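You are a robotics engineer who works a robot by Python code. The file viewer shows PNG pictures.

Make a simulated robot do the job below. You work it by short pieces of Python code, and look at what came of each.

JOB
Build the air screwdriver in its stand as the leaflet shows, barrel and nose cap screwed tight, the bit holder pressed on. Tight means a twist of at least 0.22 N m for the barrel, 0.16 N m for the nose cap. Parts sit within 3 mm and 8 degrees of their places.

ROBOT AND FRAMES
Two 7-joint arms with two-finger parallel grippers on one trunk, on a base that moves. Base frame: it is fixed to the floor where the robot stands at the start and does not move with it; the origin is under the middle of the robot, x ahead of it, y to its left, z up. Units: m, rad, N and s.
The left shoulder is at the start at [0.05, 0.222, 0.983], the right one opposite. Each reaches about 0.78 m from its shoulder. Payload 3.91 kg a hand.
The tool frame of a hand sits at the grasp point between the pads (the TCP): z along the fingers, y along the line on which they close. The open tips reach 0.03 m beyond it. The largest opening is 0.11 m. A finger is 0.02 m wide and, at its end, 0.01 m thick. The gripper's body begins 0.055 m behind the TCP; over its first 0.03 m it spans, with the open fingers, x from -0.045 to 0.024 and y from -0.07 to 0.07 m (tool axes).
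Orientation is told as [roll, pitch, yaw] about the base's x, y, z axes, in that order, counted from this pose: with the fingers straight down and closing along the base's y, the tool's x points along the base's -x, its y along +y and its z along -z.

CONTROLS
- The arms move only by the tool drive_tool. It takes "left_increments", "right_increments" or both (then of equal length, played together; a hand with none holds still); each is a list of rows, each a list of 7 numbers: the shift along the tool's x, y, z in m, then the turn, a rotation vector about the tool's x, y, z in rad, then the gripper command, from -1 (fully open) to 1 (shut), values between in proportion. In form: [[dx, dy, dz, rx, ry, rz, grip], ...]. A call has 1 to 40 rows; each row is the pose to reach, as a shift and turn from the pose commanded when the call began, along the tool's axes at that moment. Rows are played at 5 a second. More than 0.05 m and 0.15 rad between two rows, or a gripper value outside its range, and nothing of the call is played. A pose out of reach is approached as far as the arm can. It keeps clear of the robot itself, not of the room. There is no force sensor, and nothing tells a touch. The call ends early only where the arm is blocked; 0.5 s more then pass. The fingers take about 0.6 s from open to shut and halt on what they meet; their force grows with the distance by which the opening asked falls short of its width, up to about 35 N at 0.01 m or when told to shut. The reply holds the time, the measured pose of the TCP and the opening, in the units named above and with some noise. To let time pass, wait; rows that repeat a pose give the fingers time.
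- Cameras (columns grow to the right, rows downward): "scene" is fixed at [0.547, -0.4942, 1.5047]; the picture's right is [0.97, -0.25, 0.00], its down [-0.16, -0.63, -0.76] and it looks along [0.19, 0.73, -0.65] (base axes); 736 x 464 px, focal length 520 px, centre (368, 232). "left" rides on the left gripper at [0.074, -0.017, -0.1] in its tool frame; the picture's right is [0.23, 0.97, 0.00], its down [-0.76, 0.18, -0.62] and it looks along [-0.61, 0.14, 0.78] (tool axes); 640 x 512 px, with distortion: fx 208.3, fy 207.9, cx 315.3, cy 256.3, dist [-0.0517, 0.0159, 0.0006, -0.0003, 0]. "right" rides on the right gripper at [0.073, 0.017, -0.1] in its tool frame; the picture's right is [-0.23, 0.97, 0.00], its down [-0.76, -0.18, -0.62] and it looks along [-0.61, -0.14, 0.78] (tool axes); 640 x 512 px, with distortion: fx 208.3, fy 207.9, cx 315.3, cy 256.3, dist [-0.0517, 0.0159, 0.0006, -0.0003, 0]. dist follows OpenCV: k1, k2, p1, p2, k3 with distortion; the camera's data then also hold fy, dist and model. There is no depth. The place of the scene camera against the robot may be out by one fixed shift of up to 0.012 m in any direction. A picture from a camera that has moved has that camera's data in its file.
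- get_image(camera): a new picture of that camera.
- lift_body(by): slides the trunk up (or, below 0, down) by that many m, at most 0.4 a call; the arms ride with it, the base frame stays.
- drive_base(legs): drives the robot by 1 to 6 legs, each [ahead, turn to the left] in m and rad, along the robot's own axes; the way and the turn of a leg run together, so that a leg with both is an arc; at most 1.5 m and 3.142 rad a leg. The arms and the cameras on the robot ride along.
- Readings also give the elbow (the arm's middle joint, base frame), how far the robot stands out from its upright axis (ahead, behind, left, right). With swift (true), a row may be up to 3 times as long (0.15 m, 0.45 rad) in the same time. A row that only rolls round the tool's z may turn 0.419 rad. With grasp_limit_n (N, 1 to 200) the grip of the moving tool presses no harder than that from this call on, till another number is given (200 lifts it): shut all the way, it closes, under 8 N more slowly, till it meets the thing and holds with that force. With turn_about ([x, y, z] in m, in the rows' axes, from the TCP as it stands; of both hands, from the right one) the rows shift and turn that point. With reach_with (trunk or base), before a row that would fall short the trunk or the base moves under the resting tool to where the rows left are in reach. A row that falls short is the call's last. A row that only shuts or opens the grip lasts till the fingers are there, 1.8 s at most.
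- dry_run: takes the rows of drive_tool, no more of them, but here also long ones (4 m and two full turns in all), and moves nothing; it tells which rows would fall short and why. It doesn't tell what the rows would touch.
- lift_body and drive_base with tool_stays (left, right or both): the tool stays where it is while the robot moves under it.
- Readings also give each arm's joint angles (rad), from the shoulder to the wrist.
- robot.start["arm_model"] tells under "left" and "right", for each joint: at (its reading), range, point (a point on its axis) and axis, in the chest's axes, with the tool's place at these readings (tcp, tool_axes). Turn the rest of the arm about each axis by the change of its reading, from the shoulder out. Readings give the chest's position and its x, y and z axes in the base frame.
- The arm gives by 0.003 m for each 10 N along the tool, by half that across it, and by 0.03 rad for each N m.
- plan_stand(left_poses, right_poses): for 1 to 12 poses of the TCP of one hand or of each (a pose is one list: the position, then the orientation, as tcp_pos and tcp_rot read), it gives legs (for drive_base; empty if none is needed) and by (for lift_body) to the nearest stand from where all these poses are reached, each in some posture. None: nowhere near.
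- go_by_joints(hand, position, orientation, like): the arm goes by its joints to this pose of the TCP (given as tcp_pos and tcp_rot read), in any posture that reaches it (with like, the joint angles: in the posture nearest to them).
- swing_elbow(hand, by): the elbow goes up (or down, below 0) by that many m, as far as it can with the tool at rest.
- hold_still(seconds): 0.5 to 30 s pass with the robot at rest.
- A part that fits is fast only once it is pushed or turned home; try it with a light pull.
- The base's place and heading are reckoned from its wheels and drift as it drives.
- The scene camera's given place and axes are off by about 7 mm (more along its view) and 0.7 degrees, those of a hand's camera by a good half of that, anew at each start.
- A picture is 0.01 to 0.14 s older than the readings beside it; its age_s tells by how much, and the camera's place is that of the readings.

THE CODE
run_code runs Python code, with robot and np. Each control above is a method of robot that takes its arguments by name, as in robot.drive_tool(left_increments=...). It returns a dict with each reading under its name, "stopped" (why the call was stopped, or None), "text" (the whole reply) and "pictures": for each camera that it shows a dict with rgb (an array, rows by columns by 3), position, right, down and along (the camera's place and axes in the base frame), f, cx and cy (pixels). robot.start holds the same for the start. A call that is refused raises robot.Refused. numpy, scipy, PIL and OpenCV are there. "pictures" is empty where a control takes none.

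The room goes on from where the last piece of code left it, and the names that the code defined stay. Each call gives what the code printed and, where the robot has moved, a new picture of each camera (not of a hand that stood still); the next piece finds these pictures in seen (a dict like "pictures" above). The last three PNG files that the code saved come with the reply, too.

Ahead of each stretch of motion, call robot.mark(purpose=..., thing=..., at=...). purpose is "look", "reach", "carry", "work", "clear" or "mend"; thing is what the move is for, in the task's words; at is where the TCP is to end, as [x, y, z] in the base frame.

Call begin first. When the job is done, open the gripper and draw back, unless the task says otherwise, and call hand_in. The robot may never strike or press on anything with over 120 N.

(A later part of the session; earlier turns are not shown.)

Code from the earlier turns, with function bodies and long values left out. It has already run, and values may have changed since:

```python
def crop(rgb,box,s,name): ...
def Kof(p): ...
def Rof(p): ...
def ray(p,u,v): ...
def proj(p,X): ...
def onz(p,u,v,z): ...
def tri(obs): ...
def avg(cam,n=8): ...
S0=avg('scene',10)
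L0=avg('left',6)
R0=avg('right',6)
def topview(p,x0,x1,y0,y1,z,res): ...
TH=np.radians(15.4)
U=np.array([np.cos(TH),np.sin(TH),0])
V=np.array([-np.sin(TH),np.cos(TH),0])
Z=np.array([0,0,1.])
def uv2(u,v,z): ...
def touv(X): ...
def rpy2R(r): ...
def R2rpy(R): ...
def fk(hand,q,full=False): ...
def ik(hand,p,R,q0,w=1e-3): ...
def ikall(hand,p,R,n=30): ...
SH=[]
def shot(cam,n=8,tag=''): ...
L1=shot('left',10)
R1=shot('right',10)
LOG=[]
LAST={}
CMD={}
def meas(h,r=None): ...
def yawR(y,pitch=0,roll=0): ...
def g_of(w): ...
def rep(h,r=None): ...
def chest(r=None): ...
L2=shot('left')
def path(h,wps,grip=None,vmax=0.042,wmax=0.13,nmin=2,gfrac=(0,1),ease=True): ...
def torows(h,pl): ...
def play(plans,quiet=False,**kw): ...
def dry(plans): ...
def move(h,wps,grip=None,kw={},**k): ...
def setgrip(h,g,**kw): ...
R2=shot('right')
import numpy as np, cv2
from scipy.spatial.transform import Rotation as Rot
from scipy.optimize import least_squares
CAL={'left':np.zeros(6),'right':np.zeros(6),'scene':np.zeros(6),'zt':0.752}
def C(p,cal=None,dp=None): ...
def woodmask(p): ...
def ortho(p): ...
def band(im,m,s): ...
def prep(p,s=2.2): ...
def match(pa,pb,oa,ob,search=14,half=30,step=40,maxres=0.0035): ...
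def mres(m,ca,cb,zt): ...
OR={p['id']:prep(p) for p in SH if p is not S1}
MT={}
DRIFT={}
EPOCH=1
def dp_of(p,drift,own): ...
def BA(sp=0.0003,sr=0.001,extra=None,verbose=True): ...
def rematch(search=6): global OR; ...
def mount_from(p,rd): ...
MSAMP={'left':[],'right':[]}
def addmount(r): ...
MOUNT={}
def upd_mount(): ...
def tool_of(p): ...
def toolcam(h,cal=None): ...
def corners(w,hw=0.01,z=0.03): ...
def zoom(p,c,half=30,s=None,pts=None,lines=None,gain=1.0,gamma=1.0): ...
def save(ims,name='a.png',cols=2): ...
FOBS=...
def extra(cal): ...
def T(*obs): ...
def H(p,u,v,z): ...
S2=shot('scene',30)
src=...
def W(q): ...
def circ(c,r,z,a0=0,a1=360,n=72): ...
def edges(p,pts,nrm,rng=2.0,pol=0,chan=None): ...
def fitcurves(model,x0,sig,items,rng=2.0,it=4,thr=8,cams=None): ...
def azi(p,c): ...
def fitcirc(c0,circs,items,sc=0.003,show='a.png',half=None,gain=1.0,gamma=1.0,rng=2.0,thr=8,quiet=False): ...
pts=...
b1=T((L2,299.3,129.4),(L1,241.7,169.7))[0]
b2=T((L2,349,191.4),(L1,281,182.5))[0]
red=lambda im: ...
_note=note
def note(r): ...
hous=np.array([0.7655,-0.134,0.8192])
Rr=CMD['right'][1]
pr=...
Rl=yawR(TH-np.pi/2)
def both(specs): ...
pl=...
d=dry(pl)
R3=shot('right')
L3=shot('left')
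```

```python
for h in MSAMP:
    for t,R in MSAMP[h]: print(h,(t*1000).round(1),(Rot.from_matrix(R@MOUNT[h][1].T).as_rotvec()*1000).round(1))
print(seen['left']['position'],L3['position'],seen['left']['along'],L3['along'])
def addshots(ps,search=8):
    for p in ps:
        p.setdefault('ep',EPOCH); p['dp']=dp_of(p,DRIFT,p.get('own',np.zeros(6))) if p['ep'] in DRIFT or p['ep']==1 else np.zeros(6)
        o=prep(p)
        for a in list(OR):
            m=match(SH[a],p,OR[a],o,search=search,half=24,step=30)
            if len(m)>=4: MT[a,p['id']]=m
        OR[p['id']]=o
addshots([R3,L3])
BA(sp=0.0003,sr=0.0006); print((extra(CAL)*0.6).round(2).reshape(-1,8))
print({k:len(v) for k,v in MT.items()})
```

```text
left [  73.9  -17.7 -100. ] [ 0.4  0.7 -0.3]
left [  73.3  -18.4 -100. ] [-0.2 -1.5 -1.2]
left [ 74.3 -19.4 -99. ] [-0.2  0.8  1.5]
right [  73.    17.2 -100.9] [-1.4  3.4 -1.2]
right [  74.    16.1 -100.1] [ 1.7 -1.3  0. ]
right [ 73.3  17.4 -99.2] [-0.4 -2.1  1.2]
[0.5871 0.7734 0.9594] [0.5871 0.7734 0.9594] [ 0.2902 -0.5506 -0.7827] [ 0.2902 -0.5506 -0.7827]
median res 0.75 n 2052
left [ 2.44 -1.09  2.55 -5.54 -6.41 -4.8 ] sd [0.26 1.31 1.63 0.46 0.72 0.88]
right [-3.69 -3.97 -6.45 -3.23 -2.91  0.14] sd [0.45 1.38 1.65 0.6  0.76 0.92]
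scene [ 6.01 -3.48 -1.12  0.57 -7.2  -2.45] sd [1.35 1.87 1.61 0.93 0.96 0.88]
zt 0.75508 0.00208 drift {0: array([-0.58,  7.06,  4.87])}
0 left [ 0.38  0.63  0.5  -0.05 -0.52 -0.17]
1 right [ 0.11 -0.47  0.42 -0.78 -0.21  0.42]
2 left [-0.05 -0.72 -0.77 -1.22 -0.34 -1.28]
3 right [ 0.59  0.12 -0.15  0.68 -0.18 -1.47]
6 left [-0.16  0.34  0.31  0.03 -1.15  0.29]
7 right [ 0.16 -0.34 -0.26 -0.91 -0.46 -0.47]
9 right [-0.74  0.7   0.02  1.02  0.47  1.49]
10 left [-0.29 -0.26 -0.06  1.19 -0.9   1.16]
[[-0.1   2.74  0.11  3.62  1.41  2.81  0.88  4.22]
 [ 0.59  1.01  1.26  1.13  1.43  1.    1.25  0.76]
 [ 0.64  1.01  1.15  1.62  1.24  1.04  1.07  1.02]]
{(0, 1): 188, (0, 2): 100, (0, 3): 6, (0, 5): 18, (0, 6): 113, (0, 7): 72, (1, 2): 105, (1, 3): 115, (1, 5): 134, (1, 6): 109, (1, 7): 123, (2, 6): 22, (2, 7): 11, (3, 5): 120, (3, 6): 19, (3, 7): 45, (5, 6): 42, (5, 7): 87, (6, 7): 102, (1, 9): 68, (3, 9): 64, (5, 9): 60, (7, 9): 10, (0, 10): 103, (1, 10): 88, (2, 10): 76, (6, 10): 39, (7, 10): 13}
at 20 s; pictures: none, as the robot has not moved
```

```python
for l in LOG: print(l['time'],l['left_tcp_pos'],l['left_tcp_rot'],l['right_tcp_pos'],l['right_tcp_rot'],l['chest position'],l['robot x, y, heading'])
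def test(useintr,useown,tilt=False,skip0=False):
    keys=[k for k in MT if not(skip0 and (SH[k[0]].get('ep',1)==0 or SH[k[1]].get('ep',1)==0))]
    ids=sorted({i for k in keys for i in k}); hid=[i for i in ids if SH[i]['cam']!='scene']
    sig=np.r_[[.003]*3,[.005]*3,[.003]*3,[.005]*3,[.01]*3,[.012]*3,.02,.02,.02,.03,np.array([.01,.01,.005,.005,.005]*3)*(1 if useintr else 1e-4),np.array([.003]*2)*(1 if tilt else 1e-4),np.array(([.0005]*3+[.001]*3)*len(hid))*(1 if useown else 1e-3)]
    def f(y):
        x=y*sig; cal={'left':x[:6],'right':x[6:12],'scene':x[12:18],'zt':0.752+x[18]}; dr={0:x[19:22]}
        intr=dict(zip(('left','right','scene'),x[22:37].reshape(3,5))); own={i:x[39+6*k:45+6*k] for k,i in enumerate(hid)}
        cs={i:C(SH[i],cal,dp_of(SH[i],dr,own.get(i,np.zeros(6)))) for i in ids}
        Rt=Rot.from_rotvec([x[37],x[38],0]).as_matrix(); c0=np.array([.67,.35,.755])
        for c in cs.values():
            c['position']=Rt@(c['position']-c0)+c0
            for k in('right','down','along'): c[k]=Rt@c[k]
        out=[]
        for k in keys:
            m=MT[k].copy()
            for j,i in zip((0,3),k):
                a=intr[SH[i]['cam']]; r2=m[:,j]**2+m[:,j+1]**2
                m[:,j]=m[:,j]*(1+a[0]+a[4]*r2)+a[2]; m[:,j+1]=m[:,j+1]*(1+a[1]+a[4]*r2)+a[3]
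            out.append(mres(m,cs[k[0]],cs[k[1]],cal['zt'])[0].ravel())
        return np.r_[np.concatenate(out)*0.7,y]
    y0=np.zeros(len(sig)); y0[:22]=np.r_[CAL['left'],CAL['right'],CAL['scene'],CAL['zt']-.752,DRIFT[0]]/sig[:22]
    s=least_squares(f,y0,loss='soft_l1',max_nfev=12); x=s.x*sig*1000
    print('intr',useintr,'own',useown,'cost',round(s.cost,1),'L',x[:6].round(1),'R',x[6:12].round(1),'zt',x[18].round(1),'intr',x[22:37].round(1),'tilt',x[37:39].round(1))
    if useown: print(x[39:].reshape(-1,6).round(2))
test(0,0);test(1,0);test(1,0,True);test(0,1);test(1,1,True)
```

```text
12.2 [0.6456, 0.6651, 0.9304] [0.001, 0.0, 0.79] [0.6431, 0.3621, 1.1834] [0.0, 0.001, 0.279] [0.2647, 0.2257, 1.0872] [0.2655, 0.2238, 0.279]
15.5 [0.6455, 0.6652, 0.9304] [0.0, -0.001, 0.792] [0.7214, 0.0745, 0.9102] [0.0, 0.001, -0.081] [0.2638, 0.2266, 1.0805] [0.2655, 0.2238, 0.279]
19.9 [0.622, 0.709, 0.8583] [-0.006, 0.002, -1.306] [0.7741, 0.0754, 0.8222] [-0.003, 0.001, -0.081] [0.2632, 0.2251, 1.0852] [0.2655, 0.2238, 0.279]
intr 0 own 0 cost 1823.6 L [  2.4  -0.   -1.  -10.1  -5.5  -5.3] R [ -2.   -2.7 -11.   -6.2  -6.   -0.3] zt 7.6 intr [ 0. -0.  0.  0.  0. -0.  0. -0.  0.  0. -0.  0. -0. -0. -0.] tilt [-0.  0.]
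intr 1 own 0 cost 1092.3 L [  2.3  -2.1  -1.7 -12.1 -13.8   3.2] R [ -2.3 -10.5 -15.3  -5.3  -8.9   8.4] zt 6.4 intr [ -7.6 -11.3   7.9   0.4  -0.2  -9.9 -14.9   2.2   5.5  -1.9  -0.9  -2.1  -3.9  -1.  -16.1] tilt [ 0. -0.]
intr 1 own 0 cost 1085.5 L [  2.3  -2.2  -1.6 -11.8 -13.5   3. ] R [ -2.  -10.6 -14.5  -4.5  -8.5   8.2] zt 5.8 intr [ -8.4 -12.    7.6   0.2  -0.4 -10.  -15.    1.4   6.3  -1.8  -0.3  -2.3  -5.9  -0.9 -16. ] tilt [-0.5 -1.3]
intr 0 own 1 cost 571.5 L [ 2.4  0.   1.9 -5.4 -6.4 -4.8] R [-3.3 -2.5 -6.8 -2.2 -2.3  0.4] zt 4.7 intr [-0.  0.  0.  0.  0. -0.  0.  0.  0. -0. -0.  0. -0. -0. -0.] tilt [-0. -0.]
[[ 0.9   0.49  0.44 -0.27  0.05 -0.18]
 [ 0.09 -0.73  0.2  -1.16 -0.58  0.25]
 [-0.18 -1.09 -0.78 -1.13 -1.18 -1.63]
 [ 0.35  0.28 -0.06  1.09  0.23 -1.65]
 [-0.16  0.32 -0.09  0.15 -2.61  0.21]
 [ 0.16 -0.31 -0.68 -1.28 -1.67 -0.41]
 [-1.22  0.78  0.37  2.62  1.02  2.45]
 [-0.21 -0.16  0.15  1.63 -1.36  1.48]]
intr 1 own 1 cost 538.1 L [ 2.3 -1.4 -0.1 -6.6 -8.3 -2.2] R [ -2.8  -5.7 -10.6  -4.1  -4.    2.8] zt 5.6 intr [-4.4 -7.7  2.3  3.1 -0.1 -5.3 -8.8  1.6  1.3 -0.3  1.1 -1.6 -4.7 -0.3 -2.1] tilt [-0.  -1.9]
[[ 0.33  0.12 -0.07 -0.08  0.4  -0.13]
 [-0.07 -0.74  0.23 -0.99 -0.1   0.2 ]
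 [-0.03 -0.3  -0.77 -0.64  0.17 -1.72]
 [ 0.32  0.31 -0.16  0.54 -0.28 -1.8 ]
 [-0.24  0.35  0.29  0.36 -0.99  0.12]
 [ 0.24 -0.34 -0.37 -0.93 -0.99 -0.42]
 [-0.58  0.6   0.29  1.88  0.79  2.15]
 [-0.1  -0.1   0.23 -0.44  0.15  1.49]]
at 20 s; pictures: none, as the robot has not moved
```

```python
print(robot.mark(purpose='reach',thing='rear housing',at=uv2(0.7655,-0.134,0.821).tolist()))
green=lambda im: im[...,1]-im[...,0]
x=fitcirc(hous,[(0.021,0.8192,.003,.003),(0.024,0.788,.003,.003),(0.024,0.805,.003,.003)],[(R3,0,(120,240),0),(R2,0,(120,240),0),(S2,0,(120,240),0),(R3,1,(-55,55),-1,green),(R2,1,(-55,55),-1,green),(S2,1,(-55,55),-1,green),(R3,2,(-45,45),1,green),(R2,2,(-45,45),1,green),(S2,2,(-45,45),1,green)],rng=3)
setgrip('right',1.0,grasp_limit_n=25); rep('left')
R4=shot('right');L4=shot('left',2)
for p in (R4,L4): t,R=tool_of(p); print(touv(t),R2rpy(R),(t-CMD[p['cam']][0])*1000)
print(LAST['chest position'],LAST['chest axes'])
```

```text
{'pictures': {}}
centre [ 0.7666 -0.1351] sd [0.12 0.07] | dia,z [(np.float64(45.59), np.float64(0.8141), np.float64(0.46)), (np.float64(52.29), np.float64(0.79), np.float64(0.38)), (np.float64(50.8), np.float64(0.8018), np.float64(0.46))] [(0.28, 40), (0.38, 48), (0.15, 48), (0.24, 48), (0.45, 48), (0.11, 48), (0.17, 48), (0.51, 48), (0.09, 48)]
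right t 21.4 tcp [0.7742 0.0756 0.8223] uv [ 0.7665 -0.1327  0.8223] rpy [-0.003, 0.001, -0.081] w 0.0489 q [ 1.72  0.96 -2.02  1.73 -1.54  1.24 -2.04] stopped None ('meas-cmd mm', array([0.6, 1.5, 1.3]))
left t 21.4 tcp [0.6222 0.7088 0.8583] uv [0.7881 0.5181 0.8583] rpy [-0.006, 0.0, -1.304] w 0.0357 q [ 1.52  1.06 -1.62  1.51  1.56 -1.48 -1.13] stopped None ('meas-cmd mm', array([-1. ,  0.3, -1.7]))
[ 0.7656 -0.1353  0.821 ] [-0.0038 -0.0012 -0.0809] [ 0.4468 -1.1783 -0.041 ]
[0.7882 0.5155 0.8597] [-0.0062 -0.0005 -1.305 ] [-0.2188 -2.2212 -0.3489]
[0.2632, 0.2251, 1.0852] [[0.9611, 0.2763, 0.0], [-0.2763, 0.9611, 0.0], [0.0, 0.0, 1.0]]
at 21 s; pictures: scene, right, a.png
```

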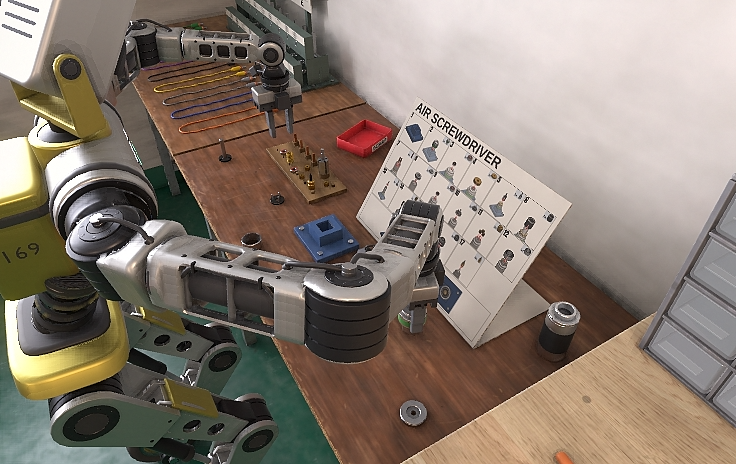

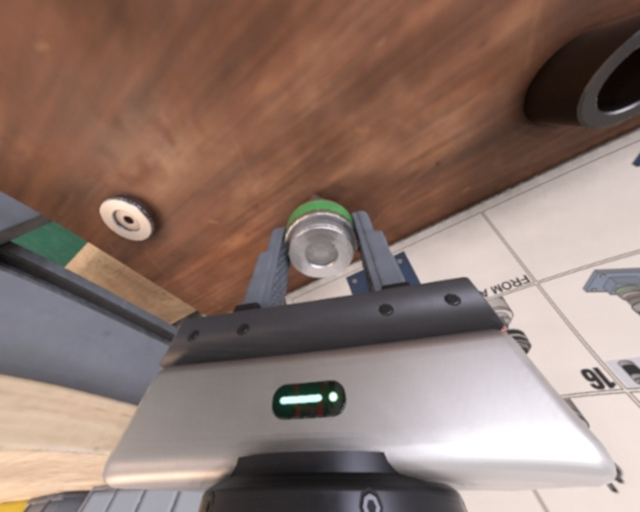

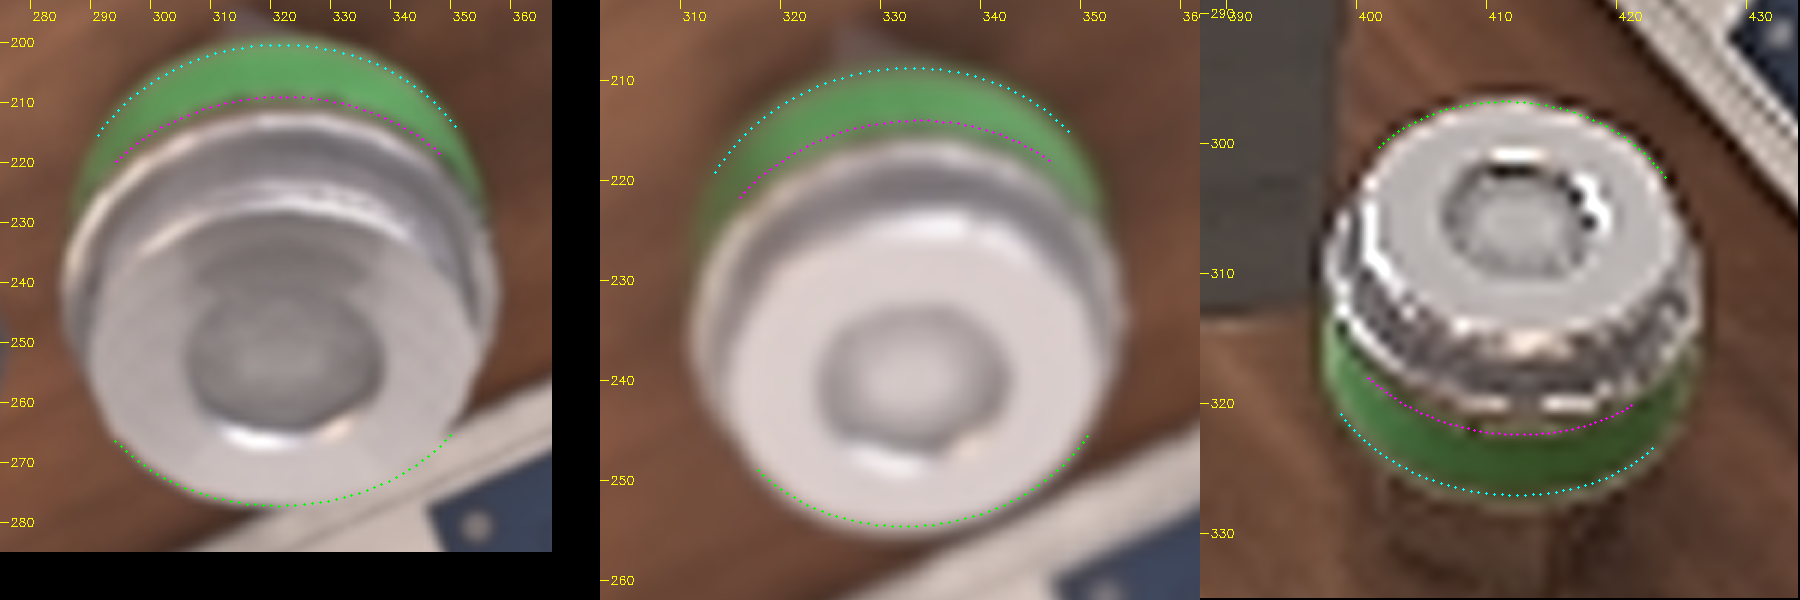

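```python
def padcurve(x,k):
    w,side,e=k; hw,z,ins,tap=x; y=side*(w/2+ins); t=np.linspace(0,1,14)[:,None]
    if e==0: a,b=[hw*.8,y,z],[-hw*.8,y,z]
    elif e==1: a,b=[-hw-tap*.002,y,z-.002],[-hw-tap*.025,y,z-.025]
    else: a,b=[hw,y+side*.0008,z],[hw,y+side*.003,z]
    return np.array(a)+t*(np.array(b)-np.array(a))
FSH=[(L2,0.11),(L3,0.0357),(L0,0.11),(R2,0.0901),(R3,0.0757),(R0,0.11)]
def fingerfit(h,free):
    ps=[(p,w) for p,w in FSH if p['cam']==h]
    tc=toolcam(h); items=[(p,(w,s,e),0) for p,w in ps for s in(-1,1) for e in range(3)]
    model=lambda x,k: padcurve(x[3:],k)+x[:3]
    x,sd,rms=fitcurves(model,[0,0,0,.01,.03,0,0],[.003,.003,.003,.001,1e-6,.0005 if free else 1e-6,.05],items,rng=3,cams=[tc]*len(items),it=5)
    x,sd,rms=fitcurves(model,x,[.003,.003,.003,.001,1e-6,.0005 if free else 1e-6,.05],items,rng=1.5,cams=[tc]*len(items),it=3)
    print(h,(x*1000).round(2),(sd*1000).round(2),[r[0] for r in rms])
    return [zoom(p,proj(tc,model(x,(w,s,0))).mean(0)+[0,8],25,s=8,lines=[proj(tc,model(x,(w,s,e))) for e in range(3)]) for p,w in ps for s in(-1,1)]
fingerfit('left',0);fingerfit('right',0)
save(fingerfit('left',1)+fingerfit('right',1),cols=4)
```

```text
left [ 0.98 -0.74  2.99  9.54 30.    0.   -1.72] [0.08 0.02 0.09 0.08 0.   0.   8.44] [0.03, 0.15, 0.2, 0.14, 0.09, 0.19, 0.17, 0.29, 0.16, 0.55, 0.52, 0.13, 0.12, 0.14, 0.07, 0.14, 0.05, 0.21]
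right [  0.63  -0.61   0.89   9.61  30.     0.   -11.86] [ 0.1   0.03  0.12  0.1   0.    0.   10.28] [0.22, 0.15, 0.1, 0.09, 0.38, 0.13, 0.13, 0.12, 0.06, 0.18, 0.15, 0.03, 0.24, 0.32, 1.31, 0.14, 0.17, 0.1]
left [ 0.41 -0.61  4.06  9.6  30.    0.43  4.75] [0.12 0.03 0.18 0.08 0.   0.06 8.04] [0.04, 0.07, 0.17, 0.11, 0.07, 0.17, 0.2, 0.1, 0.14, 0.14, 0.15, 0.13, 0.18, 0.17, 0.06, 0.13, 0.06, 0.2]
right [ -0.67  -0.85   3.03   9.77  30.     0.76 -13.6 ] [0.3  0.06 0.49 0.1  0.   0.17 9.92] [0.19, 0.17, 0.12, 0.1, 0.27, 0.1, 0.12, 0.11, 0.04, 0.3, 0.22, 0.04, 0.18, 0.17, 1.3, 0.09, 0.05, 0.15]
at 21 s; pictures: a.png
```

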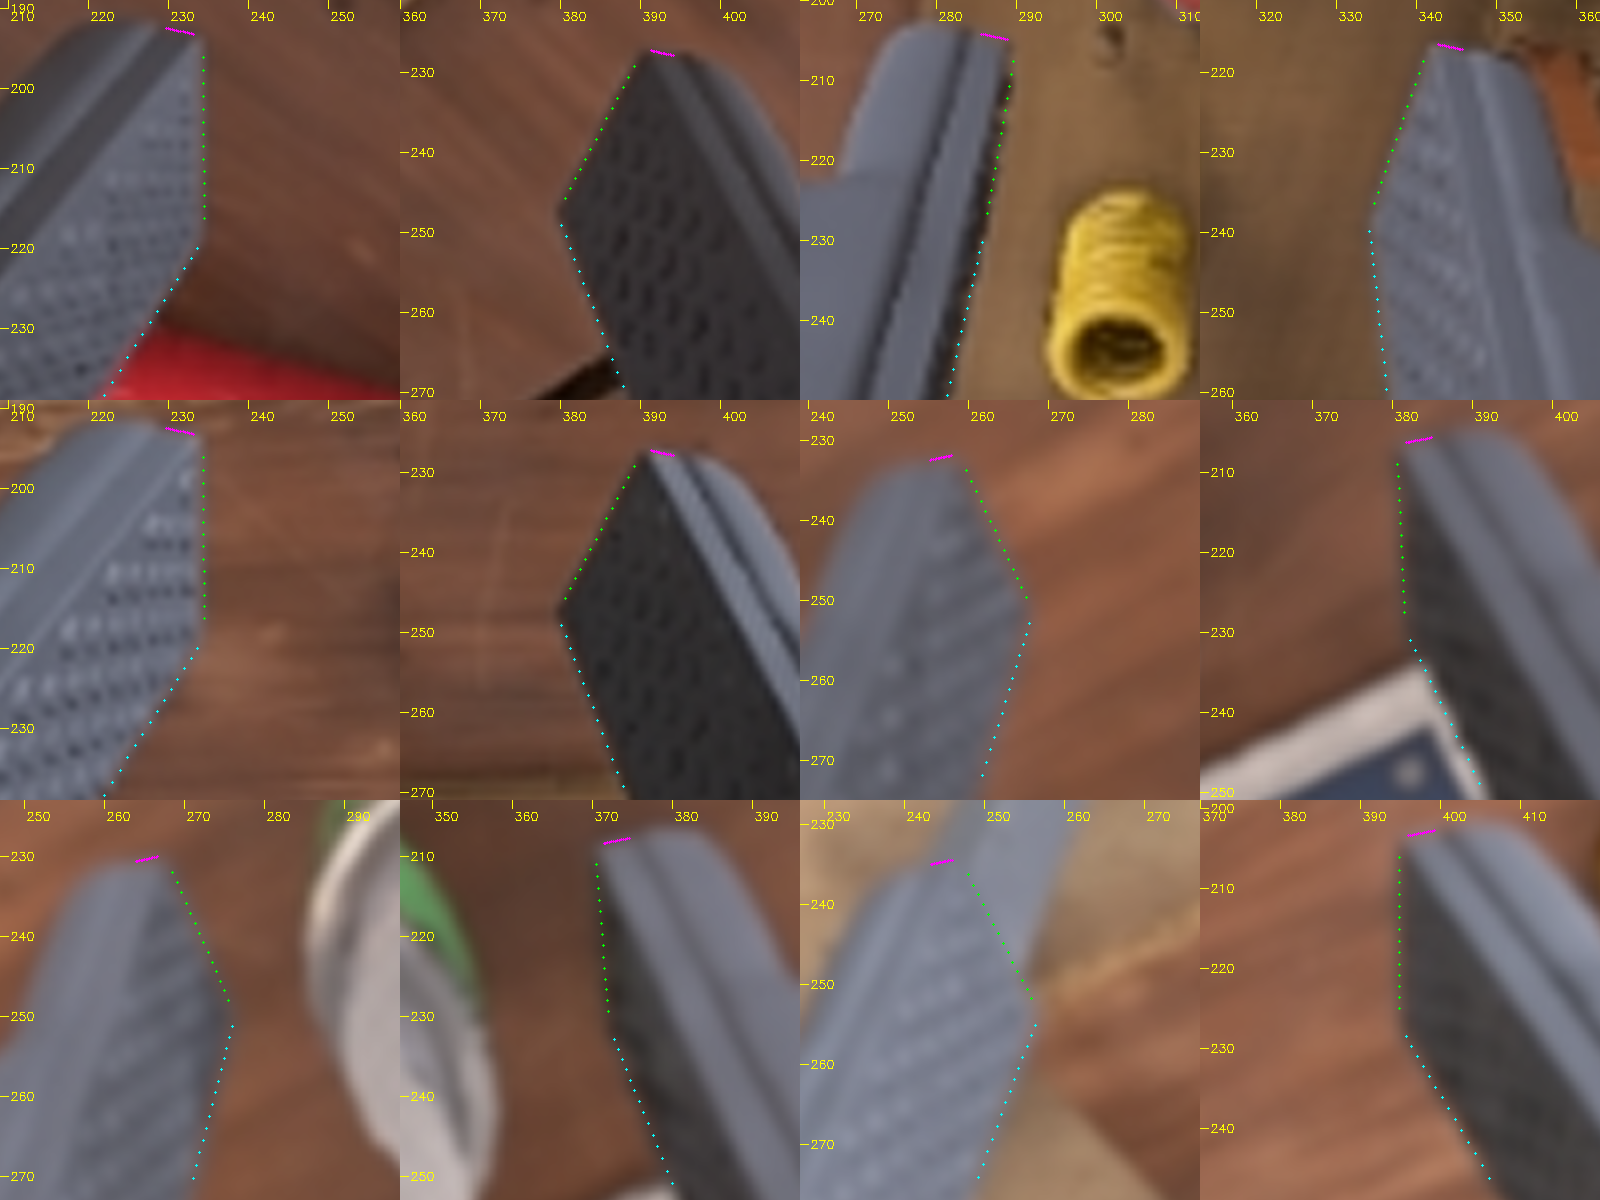

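```python
def corners(w,hw=0.0096,z=0.0298): w=w+0.0008; return np.array([[hw,-w/2,z],[-hw,-w/2,z],[hw,w/2,z],[-hw,w/2,z]])
for h in ('left','right'):
    ps=[(p,w) for p,w in FSH if p['cam']==h]; tc=toolcam(h); items=[(p,(w,s,e),0) for p,w in ps for s in(-1,1) for e in range(3)]
    model=lambda x,k: padcurve([.0096,.0298,.0004,0],k)+x
    x,sd,rms=fitcurves(model,[.0004,-.0007,.003],[.003]*3,items,rng=2,cams=[tc]*len(items),it=5); print(h,x*1000)
    FOBS[h]=[(w,proj(tc,corners(w)+x)) for w in (0.11,0.04)]
def extra(cal):
    return np.concatenate([((proj(toolcam(h,cal),corners(w))-o)/0.2).ravel() for h in FOBS for w,o in FOBS[h]])
BA(sp=0.0006,sr=0.0012,extra=extra,verbose=False); rematch(6); BA(sp=0.0006,sr=0.0012,extra=extra); print((extra(CAL)*0.2).round(2).reshape(-1,8))
def true_tool(p):
    """tool pose as the vision-corrected camera gives it"""
    c=C(p); tc=toolcam(p['cam']); R=Rof(c)@Rof(tc).T; return c['position']-R@tc['position'],R
for p in (L1,R1,L2,R2,R3,L3): t,R=true_tool(p); print(p['cam'],t,touv(t),R2rpy(R))
b=fitcirc(b2,[(0.0087,0.779,.003,.003),(0.0052,0.779,.003,.003)],[(L3,0,'all',-1,red),(L3,1,'all',1,red),(L2,0,'all',-1,red),(L2,1,'all',1,red)],thr=4,rng=3)
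```

```text
left [ 0.4007 -0.6219  4.2108]
right [ 0.0224 -0.7427  2.2374]
median res 0.7 n 2029
left [ 2.91  1.91 -0.29 -5.55 -6.16 -4.5 ] sd [0.13 0.12 0.17 0.7  0.76 0.68]
right [-3.14 -2.5  -8.47 -2.22 -1.97  0.53] sd [0.14 0.14 0.19 0.83 0.81 0.71]
scene [ 5.54 -5.66 -0.42  1.46 -7.8  -3.27] sd [0.95 1.01 0.95 0.94 0.78 0.73]
zt 0.75875 0.00037 drift {0: array([-1.02,  7.26,  6.16])}
0 left [ 0.12  0.3  -0.03 -0.44  0.75  0.6 ]
1 right [ 0.15 -0.77  0.93 -0.93 -0.48  0.97]
2 left [-0.68 -1.06 -1.44 -1.07 -0.48 -0.8 ]
3 right [ 0.32  0.42  0.52  0.66  0.08 -1.04]
6 left [-0.35  0.23 -0.52 -0.   -1.13  0.19]
7 right [ 0.35 -0.23 -0.08 -1.26 -1.43 -0.65]
9 right [-0.48  0.63  0.99  1.62  0.36  0.38]
10 left [ 0.55  0.47 -0.39  1.4  -1.01  0.06]
[[-0.08  0.02 -0.08  0.05  0.05  0.01  0.04  0.03]
 [-0.03  0.02 -0.03  0.04  0.02  0.02  0.02  0.03]
 [ 0.09 -0.    0.06 -0.01 -0.11 -0.01 -0.1  -0.04]
 [ 0.06 -0.01  0.04 -0.02 -0.01 -0.01 -0.02 -0.03]]
left [0.5038 0.7341 1.1525] [0.6806 0.574  1.1525] [-0.      0.0016  0.2811]
right [0.6433 0.3616 1.1829] [0.7162 0.1778 1.1829] [-0.0006 -0.0013  0.2788]
left [0.646  0.6638 0.9294] [0.7991 0.4684 0.9294] [ 0.0001 -0.001   0.7904]
right [0.7212 0.0739 0.9109] [ 0.7149 -0.1202  0.9109] [-0.0011 -0.0002 -0.0821]
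right [0.7735 0.0737 0.8218] [ 0.7653 -0.1344  0.8218] [-0.0022 -0.0003 -0.0803]
left [0.6234 0.7071 0.8592] [0.7888 0.5162 0.8592] [-0.005   0.0007 -1.3056]
centre [0.7892 0.5172] sd [0.05 0.06] | dia,z [(np.float64(16.82), np.float64(0.7768), np.float64(0.19)), (np.float64(10.91), np.float64(0.7769), np.float64(0.23))] [(0.09, 48), (0.12, 48), (0.18, 48), (0.26, 48)]
at 21 s; pictures: a.png
```

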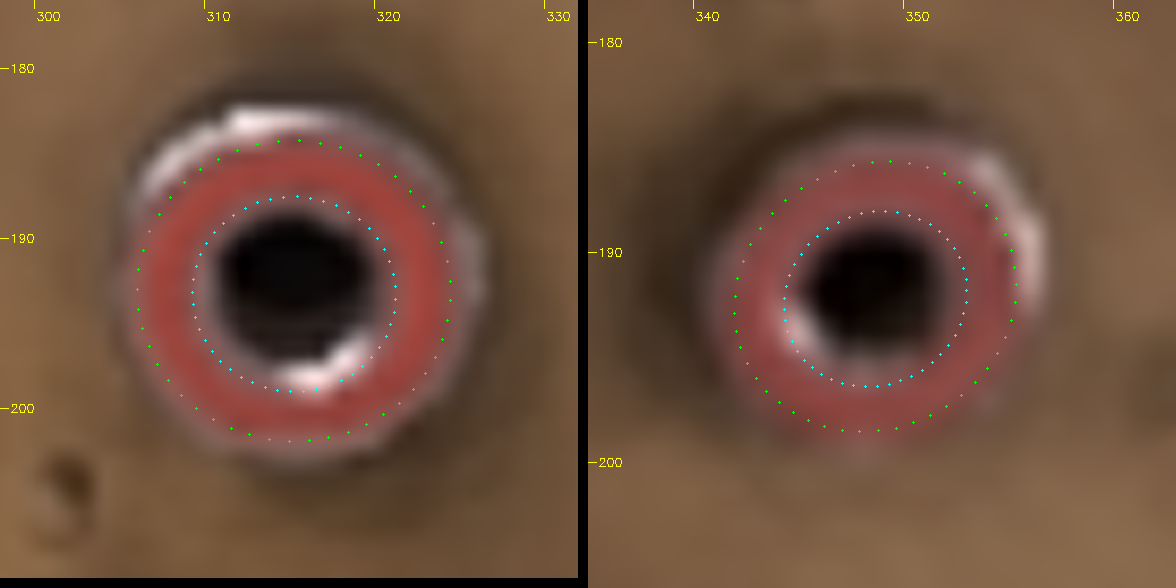

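```python
x=fitcirc([.766,-.135],[(0.022,0.82,.003,.004),(0.025,0.791,.0005,.004),(0.025,0.805,.0005,.004),(0.011,0.82,.002,.004)],[(R3,0,(110,250),0),(R2,0,(110,250),0),(S2,0,(110,250),0),(R1,0,(110,250),0),(R3,1,(-55,55),-1,green),(R2,1,(-55,55),-1,green),(S2,1,(-55,55),-1,green),(R3,2,(-45,45),1,green),(R2,2,(-45,45),1,green),(S2,2,(-45,45),1,green),(R3,3,(-110,110),1),(R2,3,(-110,110),1),(S2,3,(-110,110),1)],rng=3)
HX=x.copy(); zt=CAL['zt']
for p,u,v in ((R2,327,203.5),(S2,414.8,335.0),(S2,402,331),(R1,211.3,190.5),(R1,203,183),(R0,358.7,275.8),(R3,318.5,194.5)):
    d=H(p,u,v,zt)[:2]-x[:2]; print(p['id'],d*1000,np.hypot(*d)*1000,np.degrees(np.arctan2(d[1],d[0]))%90)
print('tray',T((L3,289.0,124.3),(L2,390.3,196)),T((L3,405,154.3),(L2,335.7,241.7)))
def sq(x,k):  # centre u,v,z, yaw, half sizes
    hs=x[4+k[0]]; a=x[3]+k[1]*np.pi/2; n=np.array([np.cos(a),np.sin(a)]); t=np.array([-n[1],n[0]]); s=np.linspace(-.8,.8,16)[:,None]
    q=x[:2]+hs*n+s*hs*t; return W(np.c_[q,np.full(16,x[2])])
its=[(p,(0,k),0) for p in (S0,L1,R1) for k in range(4)]+[(S0,(1,2),0),(S0,(1,3),0),(L1,(1,1),0)]+[(R1,(1,k),0) for k in range(4)]
ST,sd,rms=fitcurves(sq,[.7376,.1613,.801,0,.0145,.028],[.003,.003,.003,.05,.002,.003],its,thr=5); print(ST,sd,rms)
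save([zoom(p,proj(C(p),W(ST[:3]))[0],30,lines=[proj(C(p),sq(ST,(i,k))) for i in (0,1) for k in range(4)]) for p in (S0,L1,R1)]+[zoom(R3,(320,200),25,gain=1.6)],'b.png')
```

```text
centre [ 0.7663 -0.1341] sd [0.09 0.05] | dia,z [(np.float64(43.26), np.float64(0.8195), np.float64(0.32)), (np.float64(51.21), np.float64(0.7934), np.float64(0.33)), (np.float64(49.33), np.float64(0.8048), np.float64(0.42)), (np.float64(21.9), np.float64(0.8201), np.float64(0.21))] [(0.27, 41), (0.14, 48), (0.16, 48), (0.22, 48), (0.08, 48), (0.12, 48), (0.08, 48), (0.09, 48), (0.08, 48), (0.08, 48), (0.23, 33), (0.08, 48), (0.24, 48)]
3 [-17.1488   5.1661] 17.910084737560926 73.23516749848423
8 [ -2.1488 -16.7339] 16.871346139610242 82.6825505525834
8 [-17.3488   2.2661] 17.49621476273482 82.55831111896919
1 [ 4.4512 14.9661] 15.613958072938297 73.4366549213776
1 [-18.6488   4.0661] 19.086967998315217 77.70013820752564
7 [-18.2488   5.4661] 19.049888061085245 73.32551659137758
9 [-14.0488   6.9661] 15.6810744004805 63.6256887434088
tray (array([0.7565, 0.5649, 0.7668]), [0.0001, 0.0001]) (array([0.8572, 0.5658, 0.7672]), [0.0001, 0.0001])
[0.7374 0.1607 0.8    0.0132 0.0135 0.0273] [0.0001 0.0001 0.0002 0.0076 0.0001 0.0001] [(0.26, 16), (0.61, 16), (0.07, 16), (0.5, 16), (0.61, 7), (0.3, 16), (0.2, 16), (0.91, 15), (0.35, 16), (0.16, 16), (0.14, 16), (1.17, 16), (0.53, 15), (0.05, 16), (0.77, 16), (0.24, 16), (0.15, 16), (0.78, 12), (0.27, 16)]
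at 21 s; pictures: a.png, b.png
```

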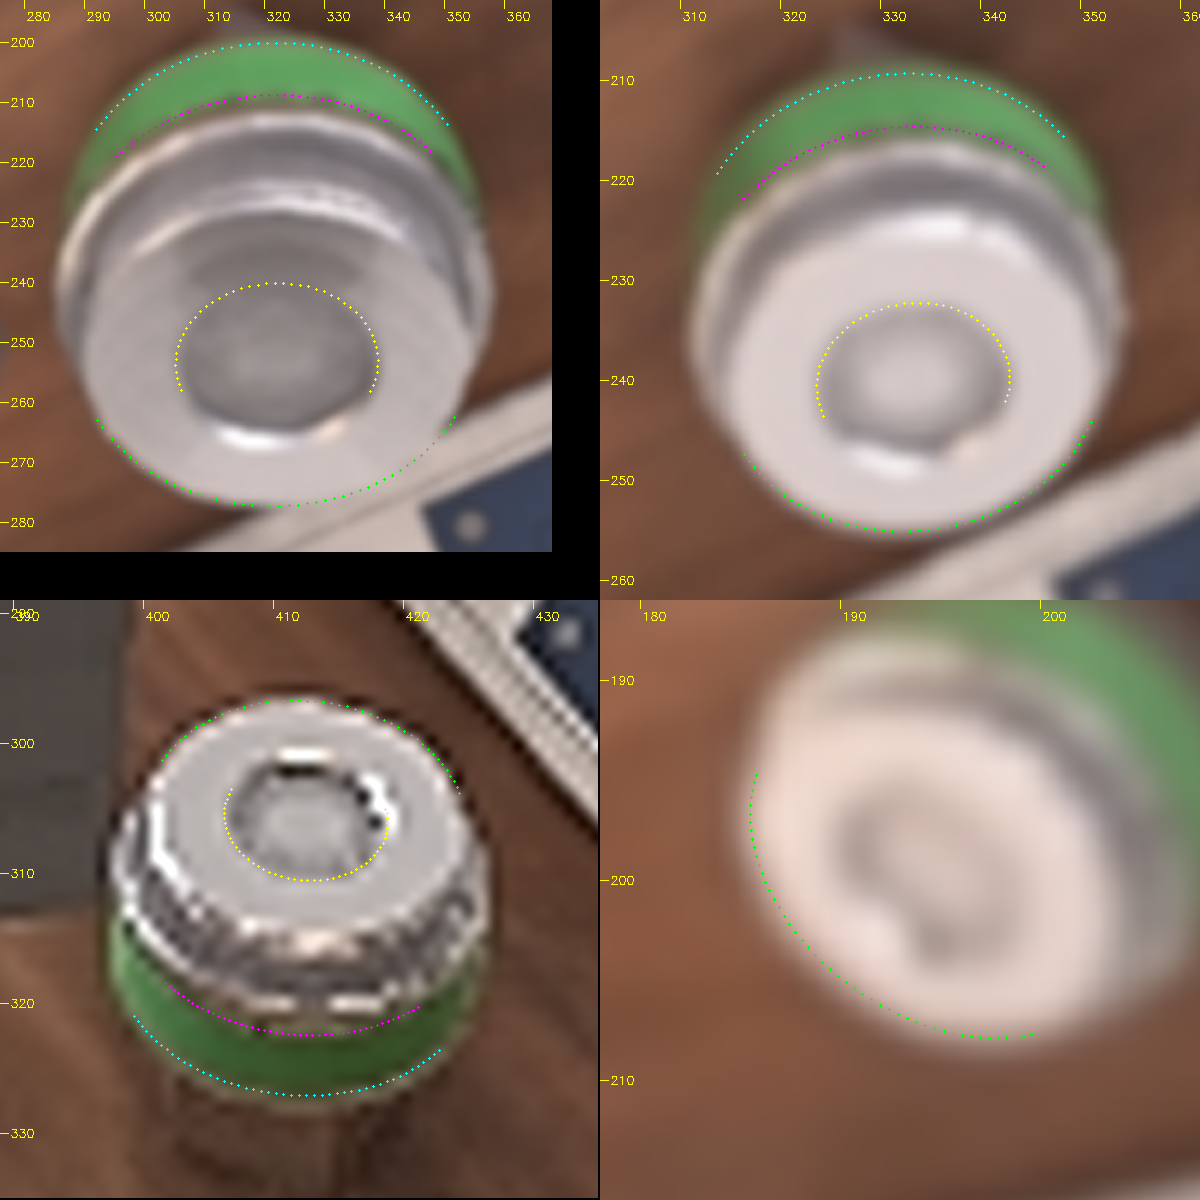

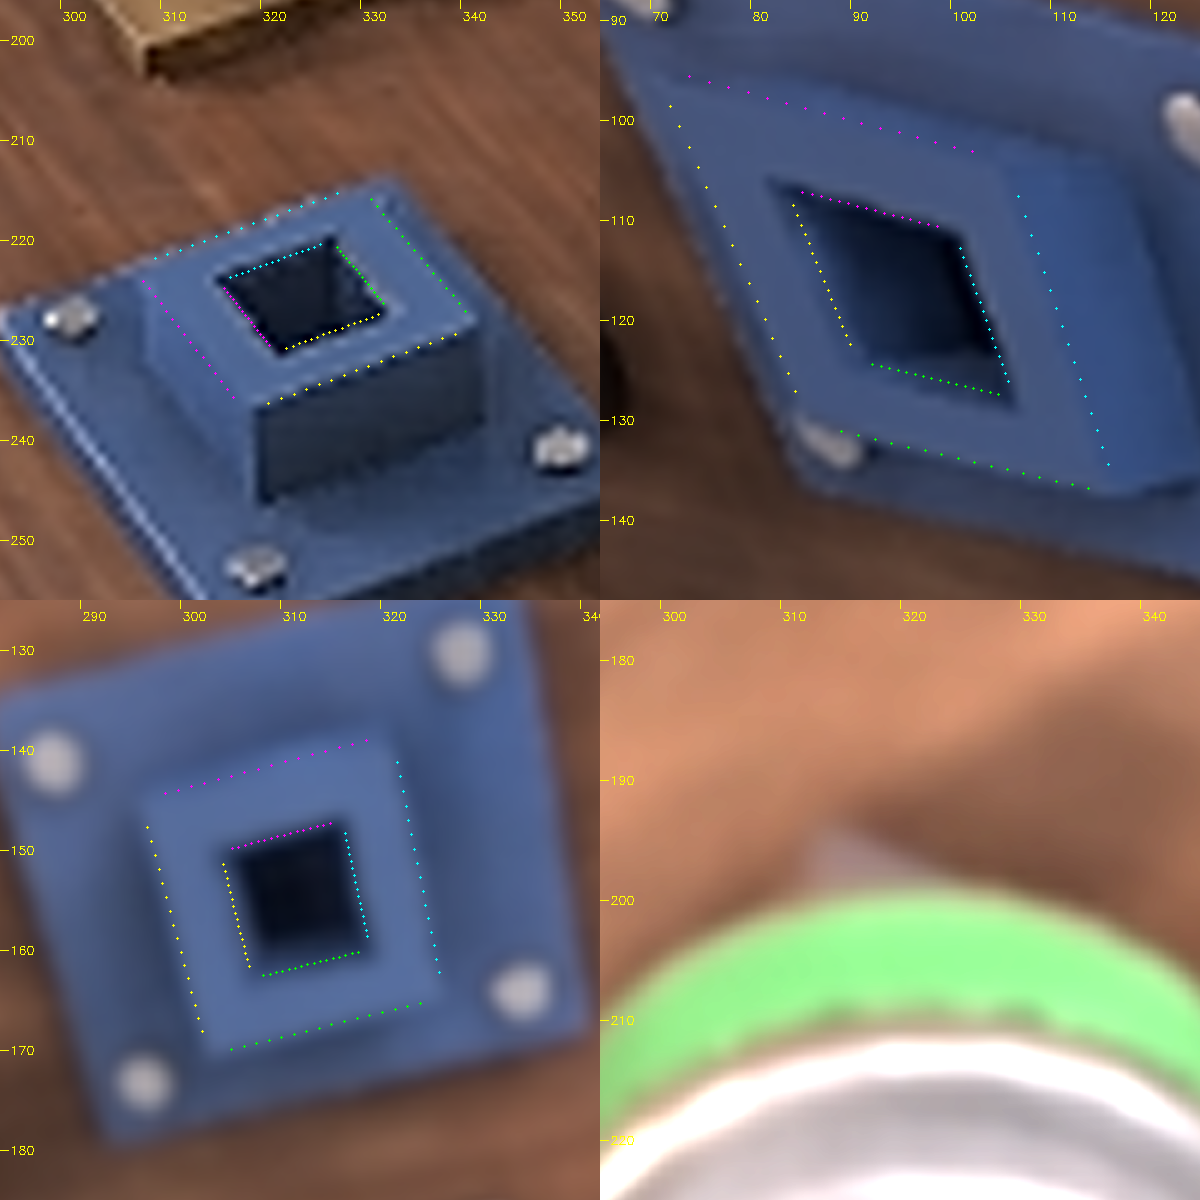

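```python
d=H(R3,313.3,192.8,zt)[:2]-HX[:2]; print(d*1000,np.degrees(np.arctan2(d[1],d[0]))%90)
_shot=shot
def shot(cam,n=8,tag=''):
    p=_shot(cam,n,tag); p['ep']=EPOCH
    if cam!='scene': p['cmd']=(CMD[cam][0].copy(),CMD[cam][1].copy()); p['w']=LAST[cam+'_grip_width']; p['reading']=meas(cam)
    return p
L3['cmd']=CMD['left']; R3['cmd']=R4['cmd']=CMD['right']; R4['own']=R3['own']; R4['dp']=R3['dp']
def aim(p,target,tp=(0,0,0.03),R=None):
    """commanded position that puts tool point tp on target (bench coordinates), from shot p; R: new commanded orientation"""
    t,Rt=true_tool(p); pc,Rc=p['cmd']
    if R is not None: Rt=Rt@Rc.T@R
    return pc+(W(target)-Rt@np.array(tp))-t
def intool(p,q):
    t,R=true_tool(p); return R.T@(W(q)-t)
hin=intool(R3,[HX[0],HX[1],0.82]); print('housing top in tool',hin*1000)
footyaw=np.radians(76-45)
Rr2=Rot.from_euler('z',np.pi/2-footyaw+0.008).as_matrix()@Rr
pb=aim(L3,[b[0],b[1],0.7768-0.0045])
pl=both({'right':dict(wps=[(uv2(0.7655,-0.13,0.865),Rr),(uv2(0.75,0.0,0.905),Rot.from_euler('z',0.5).as_matrix()@Rr),(uv2(0.7374,0.1607,0.885),Rr2)]),
         'left':dict(wps=[(pb,Rl)],grip=g_of(0.032))})
d=dry(pl); print(len(pl['left']),d); assert 'every row' in d
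robot.mark(purpose='carry',thing='rear housing to the stand (right); left reaches the bearing',at=uv2(0.7374,0.1607,0.885).tolist())
play(pl)
R5=shot('right');L5=shot('left');S3=shot('scene')
addshots([R5,L5]); BA(sp=0.0006,sr=0.0012,extra=extra)
for p in (R5,L5): t,R=true_tool(p); print(touv(t),R2rpy(R),(t-p['cmd'][0])*1000)
save([zoom(R5,(320,210),75),zoom(L5,(315,225),50),zoom(S3,(325,215),40)])
```

```text
[-17.6488   4.1661] 76.71830017512985
housing top in tool [-0.8839  0.6622  1.7492]
12 every row is in reach
right t 24.4 tcp [0.669  0.3514 0.8867] uv [0.7383 0.1611 0.8867] rpy [0.003, 0.0, 0.959] w 0.0489 q [ 1.76  0.2  -1.83  1.59 -1.38  1.35 -2.48] stopped None ('meas-cmd mm', array([0.8, 0.6, 1.7]))
left t 24.4 tcp [0.6228 0.71   0.8027] uv [0.789  0.5191 0.8027] rpy [0.0, -0.002, -1.303] w 0.0322 q [ 1.46  1.03 -1.7   1.47  1.54 -1.33 -1.14] stopped None ('meas-cmd mm', array([-0.7,  0.4, -0.4]))
median res 0.76 n 2981
left [ 2.95  1.88 -0.29 -5.71 -6.43 -4.39] sd [0.12 0.11 0.17 0.62 0.69 0.64]
right [-3.21 -2.54 -8.55 -2.56 -1.61  1.02] sd [0.13 0.13 0.18 0.71 0.72 0.66]
scene [ 5.51 -6.04 -0.04  1.36 -7.87 -3.92] sd [0.89 0.95 0.89 0.89 0.73 0.68]
zt 0.7588 0.00031 drift {0: array([-0.9 ,  7.61,  6.88])}
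0 left [ 0.04  0.22 -0.11 -0.33  0.95  1.36]
1 right [ 0.1  -0.54  0.69 -1.46 -0.46  1.68]
2 left [-0.79 -1.04 -1.47 -0.91 -0.43  0.02]
3 right [ 0.41  0.68  0.49  0.68  0.02 -0.31]
6 left [-0.34  0.13 -0.65  0.12 -1.03  0.22]
7 right [ 0.34 -0.13 -0.3  -1.69 -1.12 -0.67]
9 right [-0.33  0.96  1.01  1.6   0.3   0.87]
10 left [ 0.35  0.48 -0.37  1.61 -1.08  0.82]
13 right [-0.15 -1.14  0.77  0.82  1.07 -2.12]
14 left [ 0.34  0.36 -0.09 -0.13  0.37 -2.48]
[0.7376 0.1595 0.8862] [ 0.0016 -0.0033  0.958 ] [ 0.4559 -1.0688  1.1935]
[0.7902 0.5169 0.803 ] [ 0.0009 -0.0022 -1.3047] [ 1.0777 -1.4016 -0.1018]
at 24 s; pictures: scene, right, left, a.png
```

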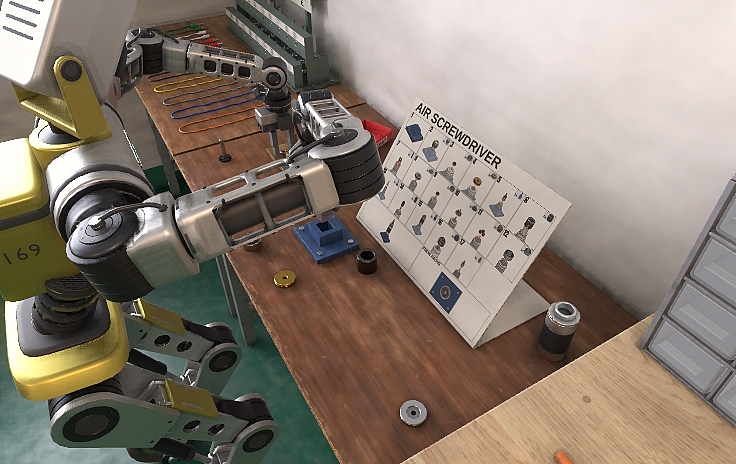

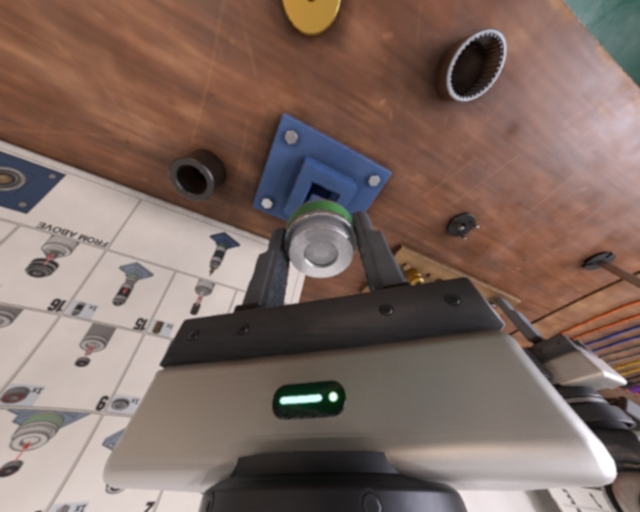

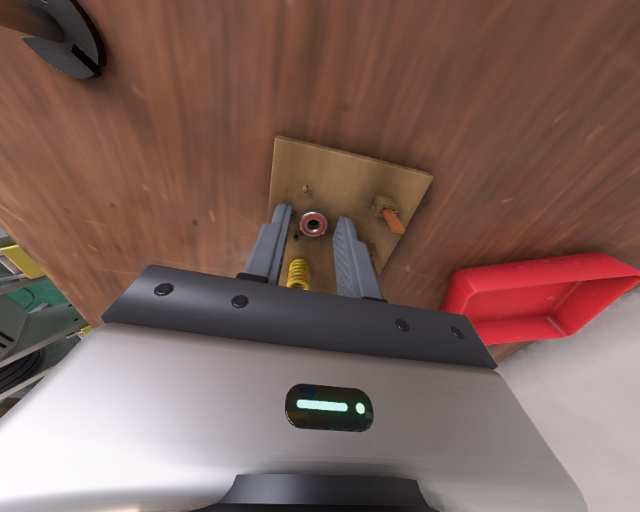

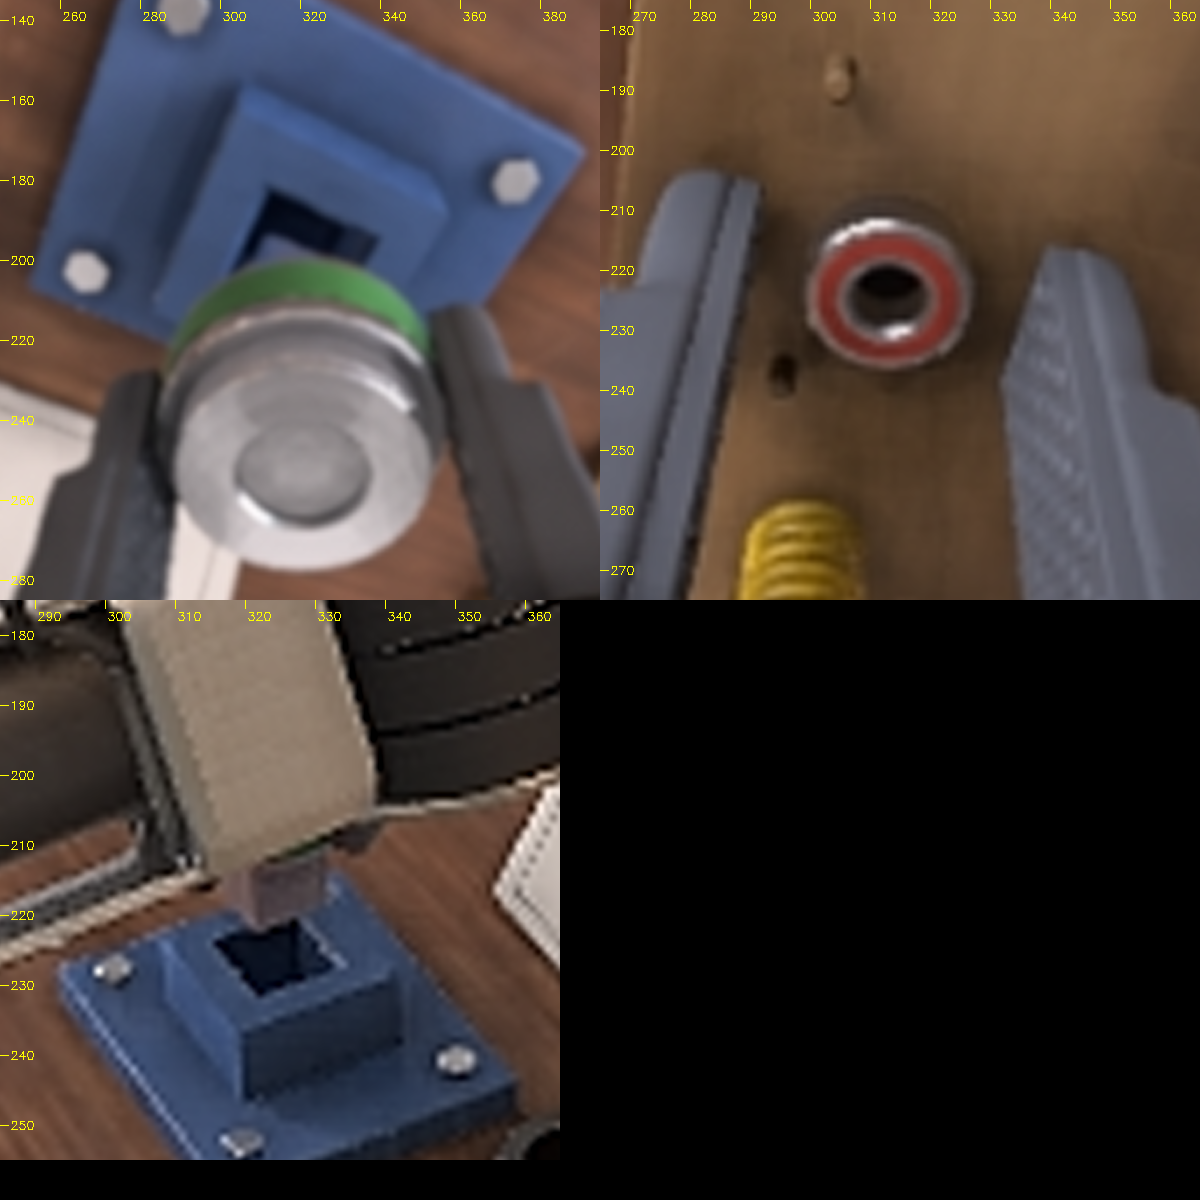

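```python
its=[(p,(0,k),0) for p in (S0,L1) for k in range(4)]+[(S0,(1,2),0),(S0,(1,3),0),(L1,(1,1),0)]+[(R5,(0,2),0),(R5,(1,2),0),(R5,(1,3),0),(R5,(1,1),0)]
ST,sd,rms=fitcurves(sq,ST,[.003,.003,.003,.05,.002,.003],its,thr=5); print(ST,sd*1000,rms)
dz=true_tool(R5)[0][2]-true_tool(R3)[0][2]
cs=[(HX[2+2*i],HX[3+2*i]+dz,1e-5,1e-4) for i in range(4)]
x=fitcirc([.7376,.1595],cs,[(R5,0,(130,230),0),(R5,1,(-45,45),-1,green),(R5,2,(-45,45),1,green),(R5,3,(-110,110),1)],rng=3,show=None)
print(intool(R5,[x[0],x[1],0.82+dz])*1000)
ft=[x[0],x[1],zt+dz,0.008,0.0125,0.0125]
bb=fitcirc(b,[(0.0084,0.7768,.003,.003),(0.00545,0.7768,.003,.003)],[(p,i,'all',2*i-1,red) for p in (L5,L3,L2) for i in (0,1)],thr=4,rng=2,show=None); print(intool(L5,[bb[0],bb[1],bb[3]])*1000)
save([zoom(R5,(320,195),45,lines=[proj(C(R5),sq(ST,(i,k))) for i in (0,1) for k in range(4)]+[proj(C(R5),sq(np.array(ft),(0,k))) for k in range(4)]),zoom(S3,(324,222),15,lines=[proj(C(S3),sq(np.array(ft),(0,k))) for k in range(4)]),
  zoom(L5,(313,222),20,gain=1.8,lines=[proj(C(L5),circ(bb,0.01,z,n=40)) for z in (bb[3],0.767)])])
```

```text
[0.7391 0.1599 0.8007 0.0167 0.0152 0.0274] [0.09   0.0689 0.1195 4.1797 0.096  0.0693] [(None, 0), (0.19, 16), (0.16, 16), (0.18, 15), (0.38, 13), (0.19, 16), (0.38, 16), (0.14, 12), (0.31, 12), (0.21, 16), (0.16, 16), (0.37, 16), (0.15, 15), (0.3, 16), (0.3, 11)]
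centre [0.7383 0.1599] sd [0.06 0.06] | dia,z [(np.float64(43.26), np.float64(0.8839), np.float64(0.07)), (np.float64(51.21), np.float64(0.8581), np.float64(0.2)), (np.float64(49.33), np.float64(0.8693), np.float64(0.09)), (np.float64(21.92), np.float64(0.8842), np.float64(0.21))] [(0.08, 48), (0.17, 30), (0.17, 48), (0.4, 35)]
[-0.7998 -0.2523  1.7772]
centre [0.7896 0.5173] sd [0.05 0.07] | dia,z [(np.float64(16.7), np.float64(0.7771), np.float64(0.15)), (np.float64(11.21), np.float64(0.7771), np.float64(0.17))] [(0.32, 48), (0.3, 48), (0.35, 48), (0.35, 48), (0.23, 48), (0.44, 48)]
[ 0.3969 -0.6928 25.899 ]
at 24 s; pictures: a.png
```

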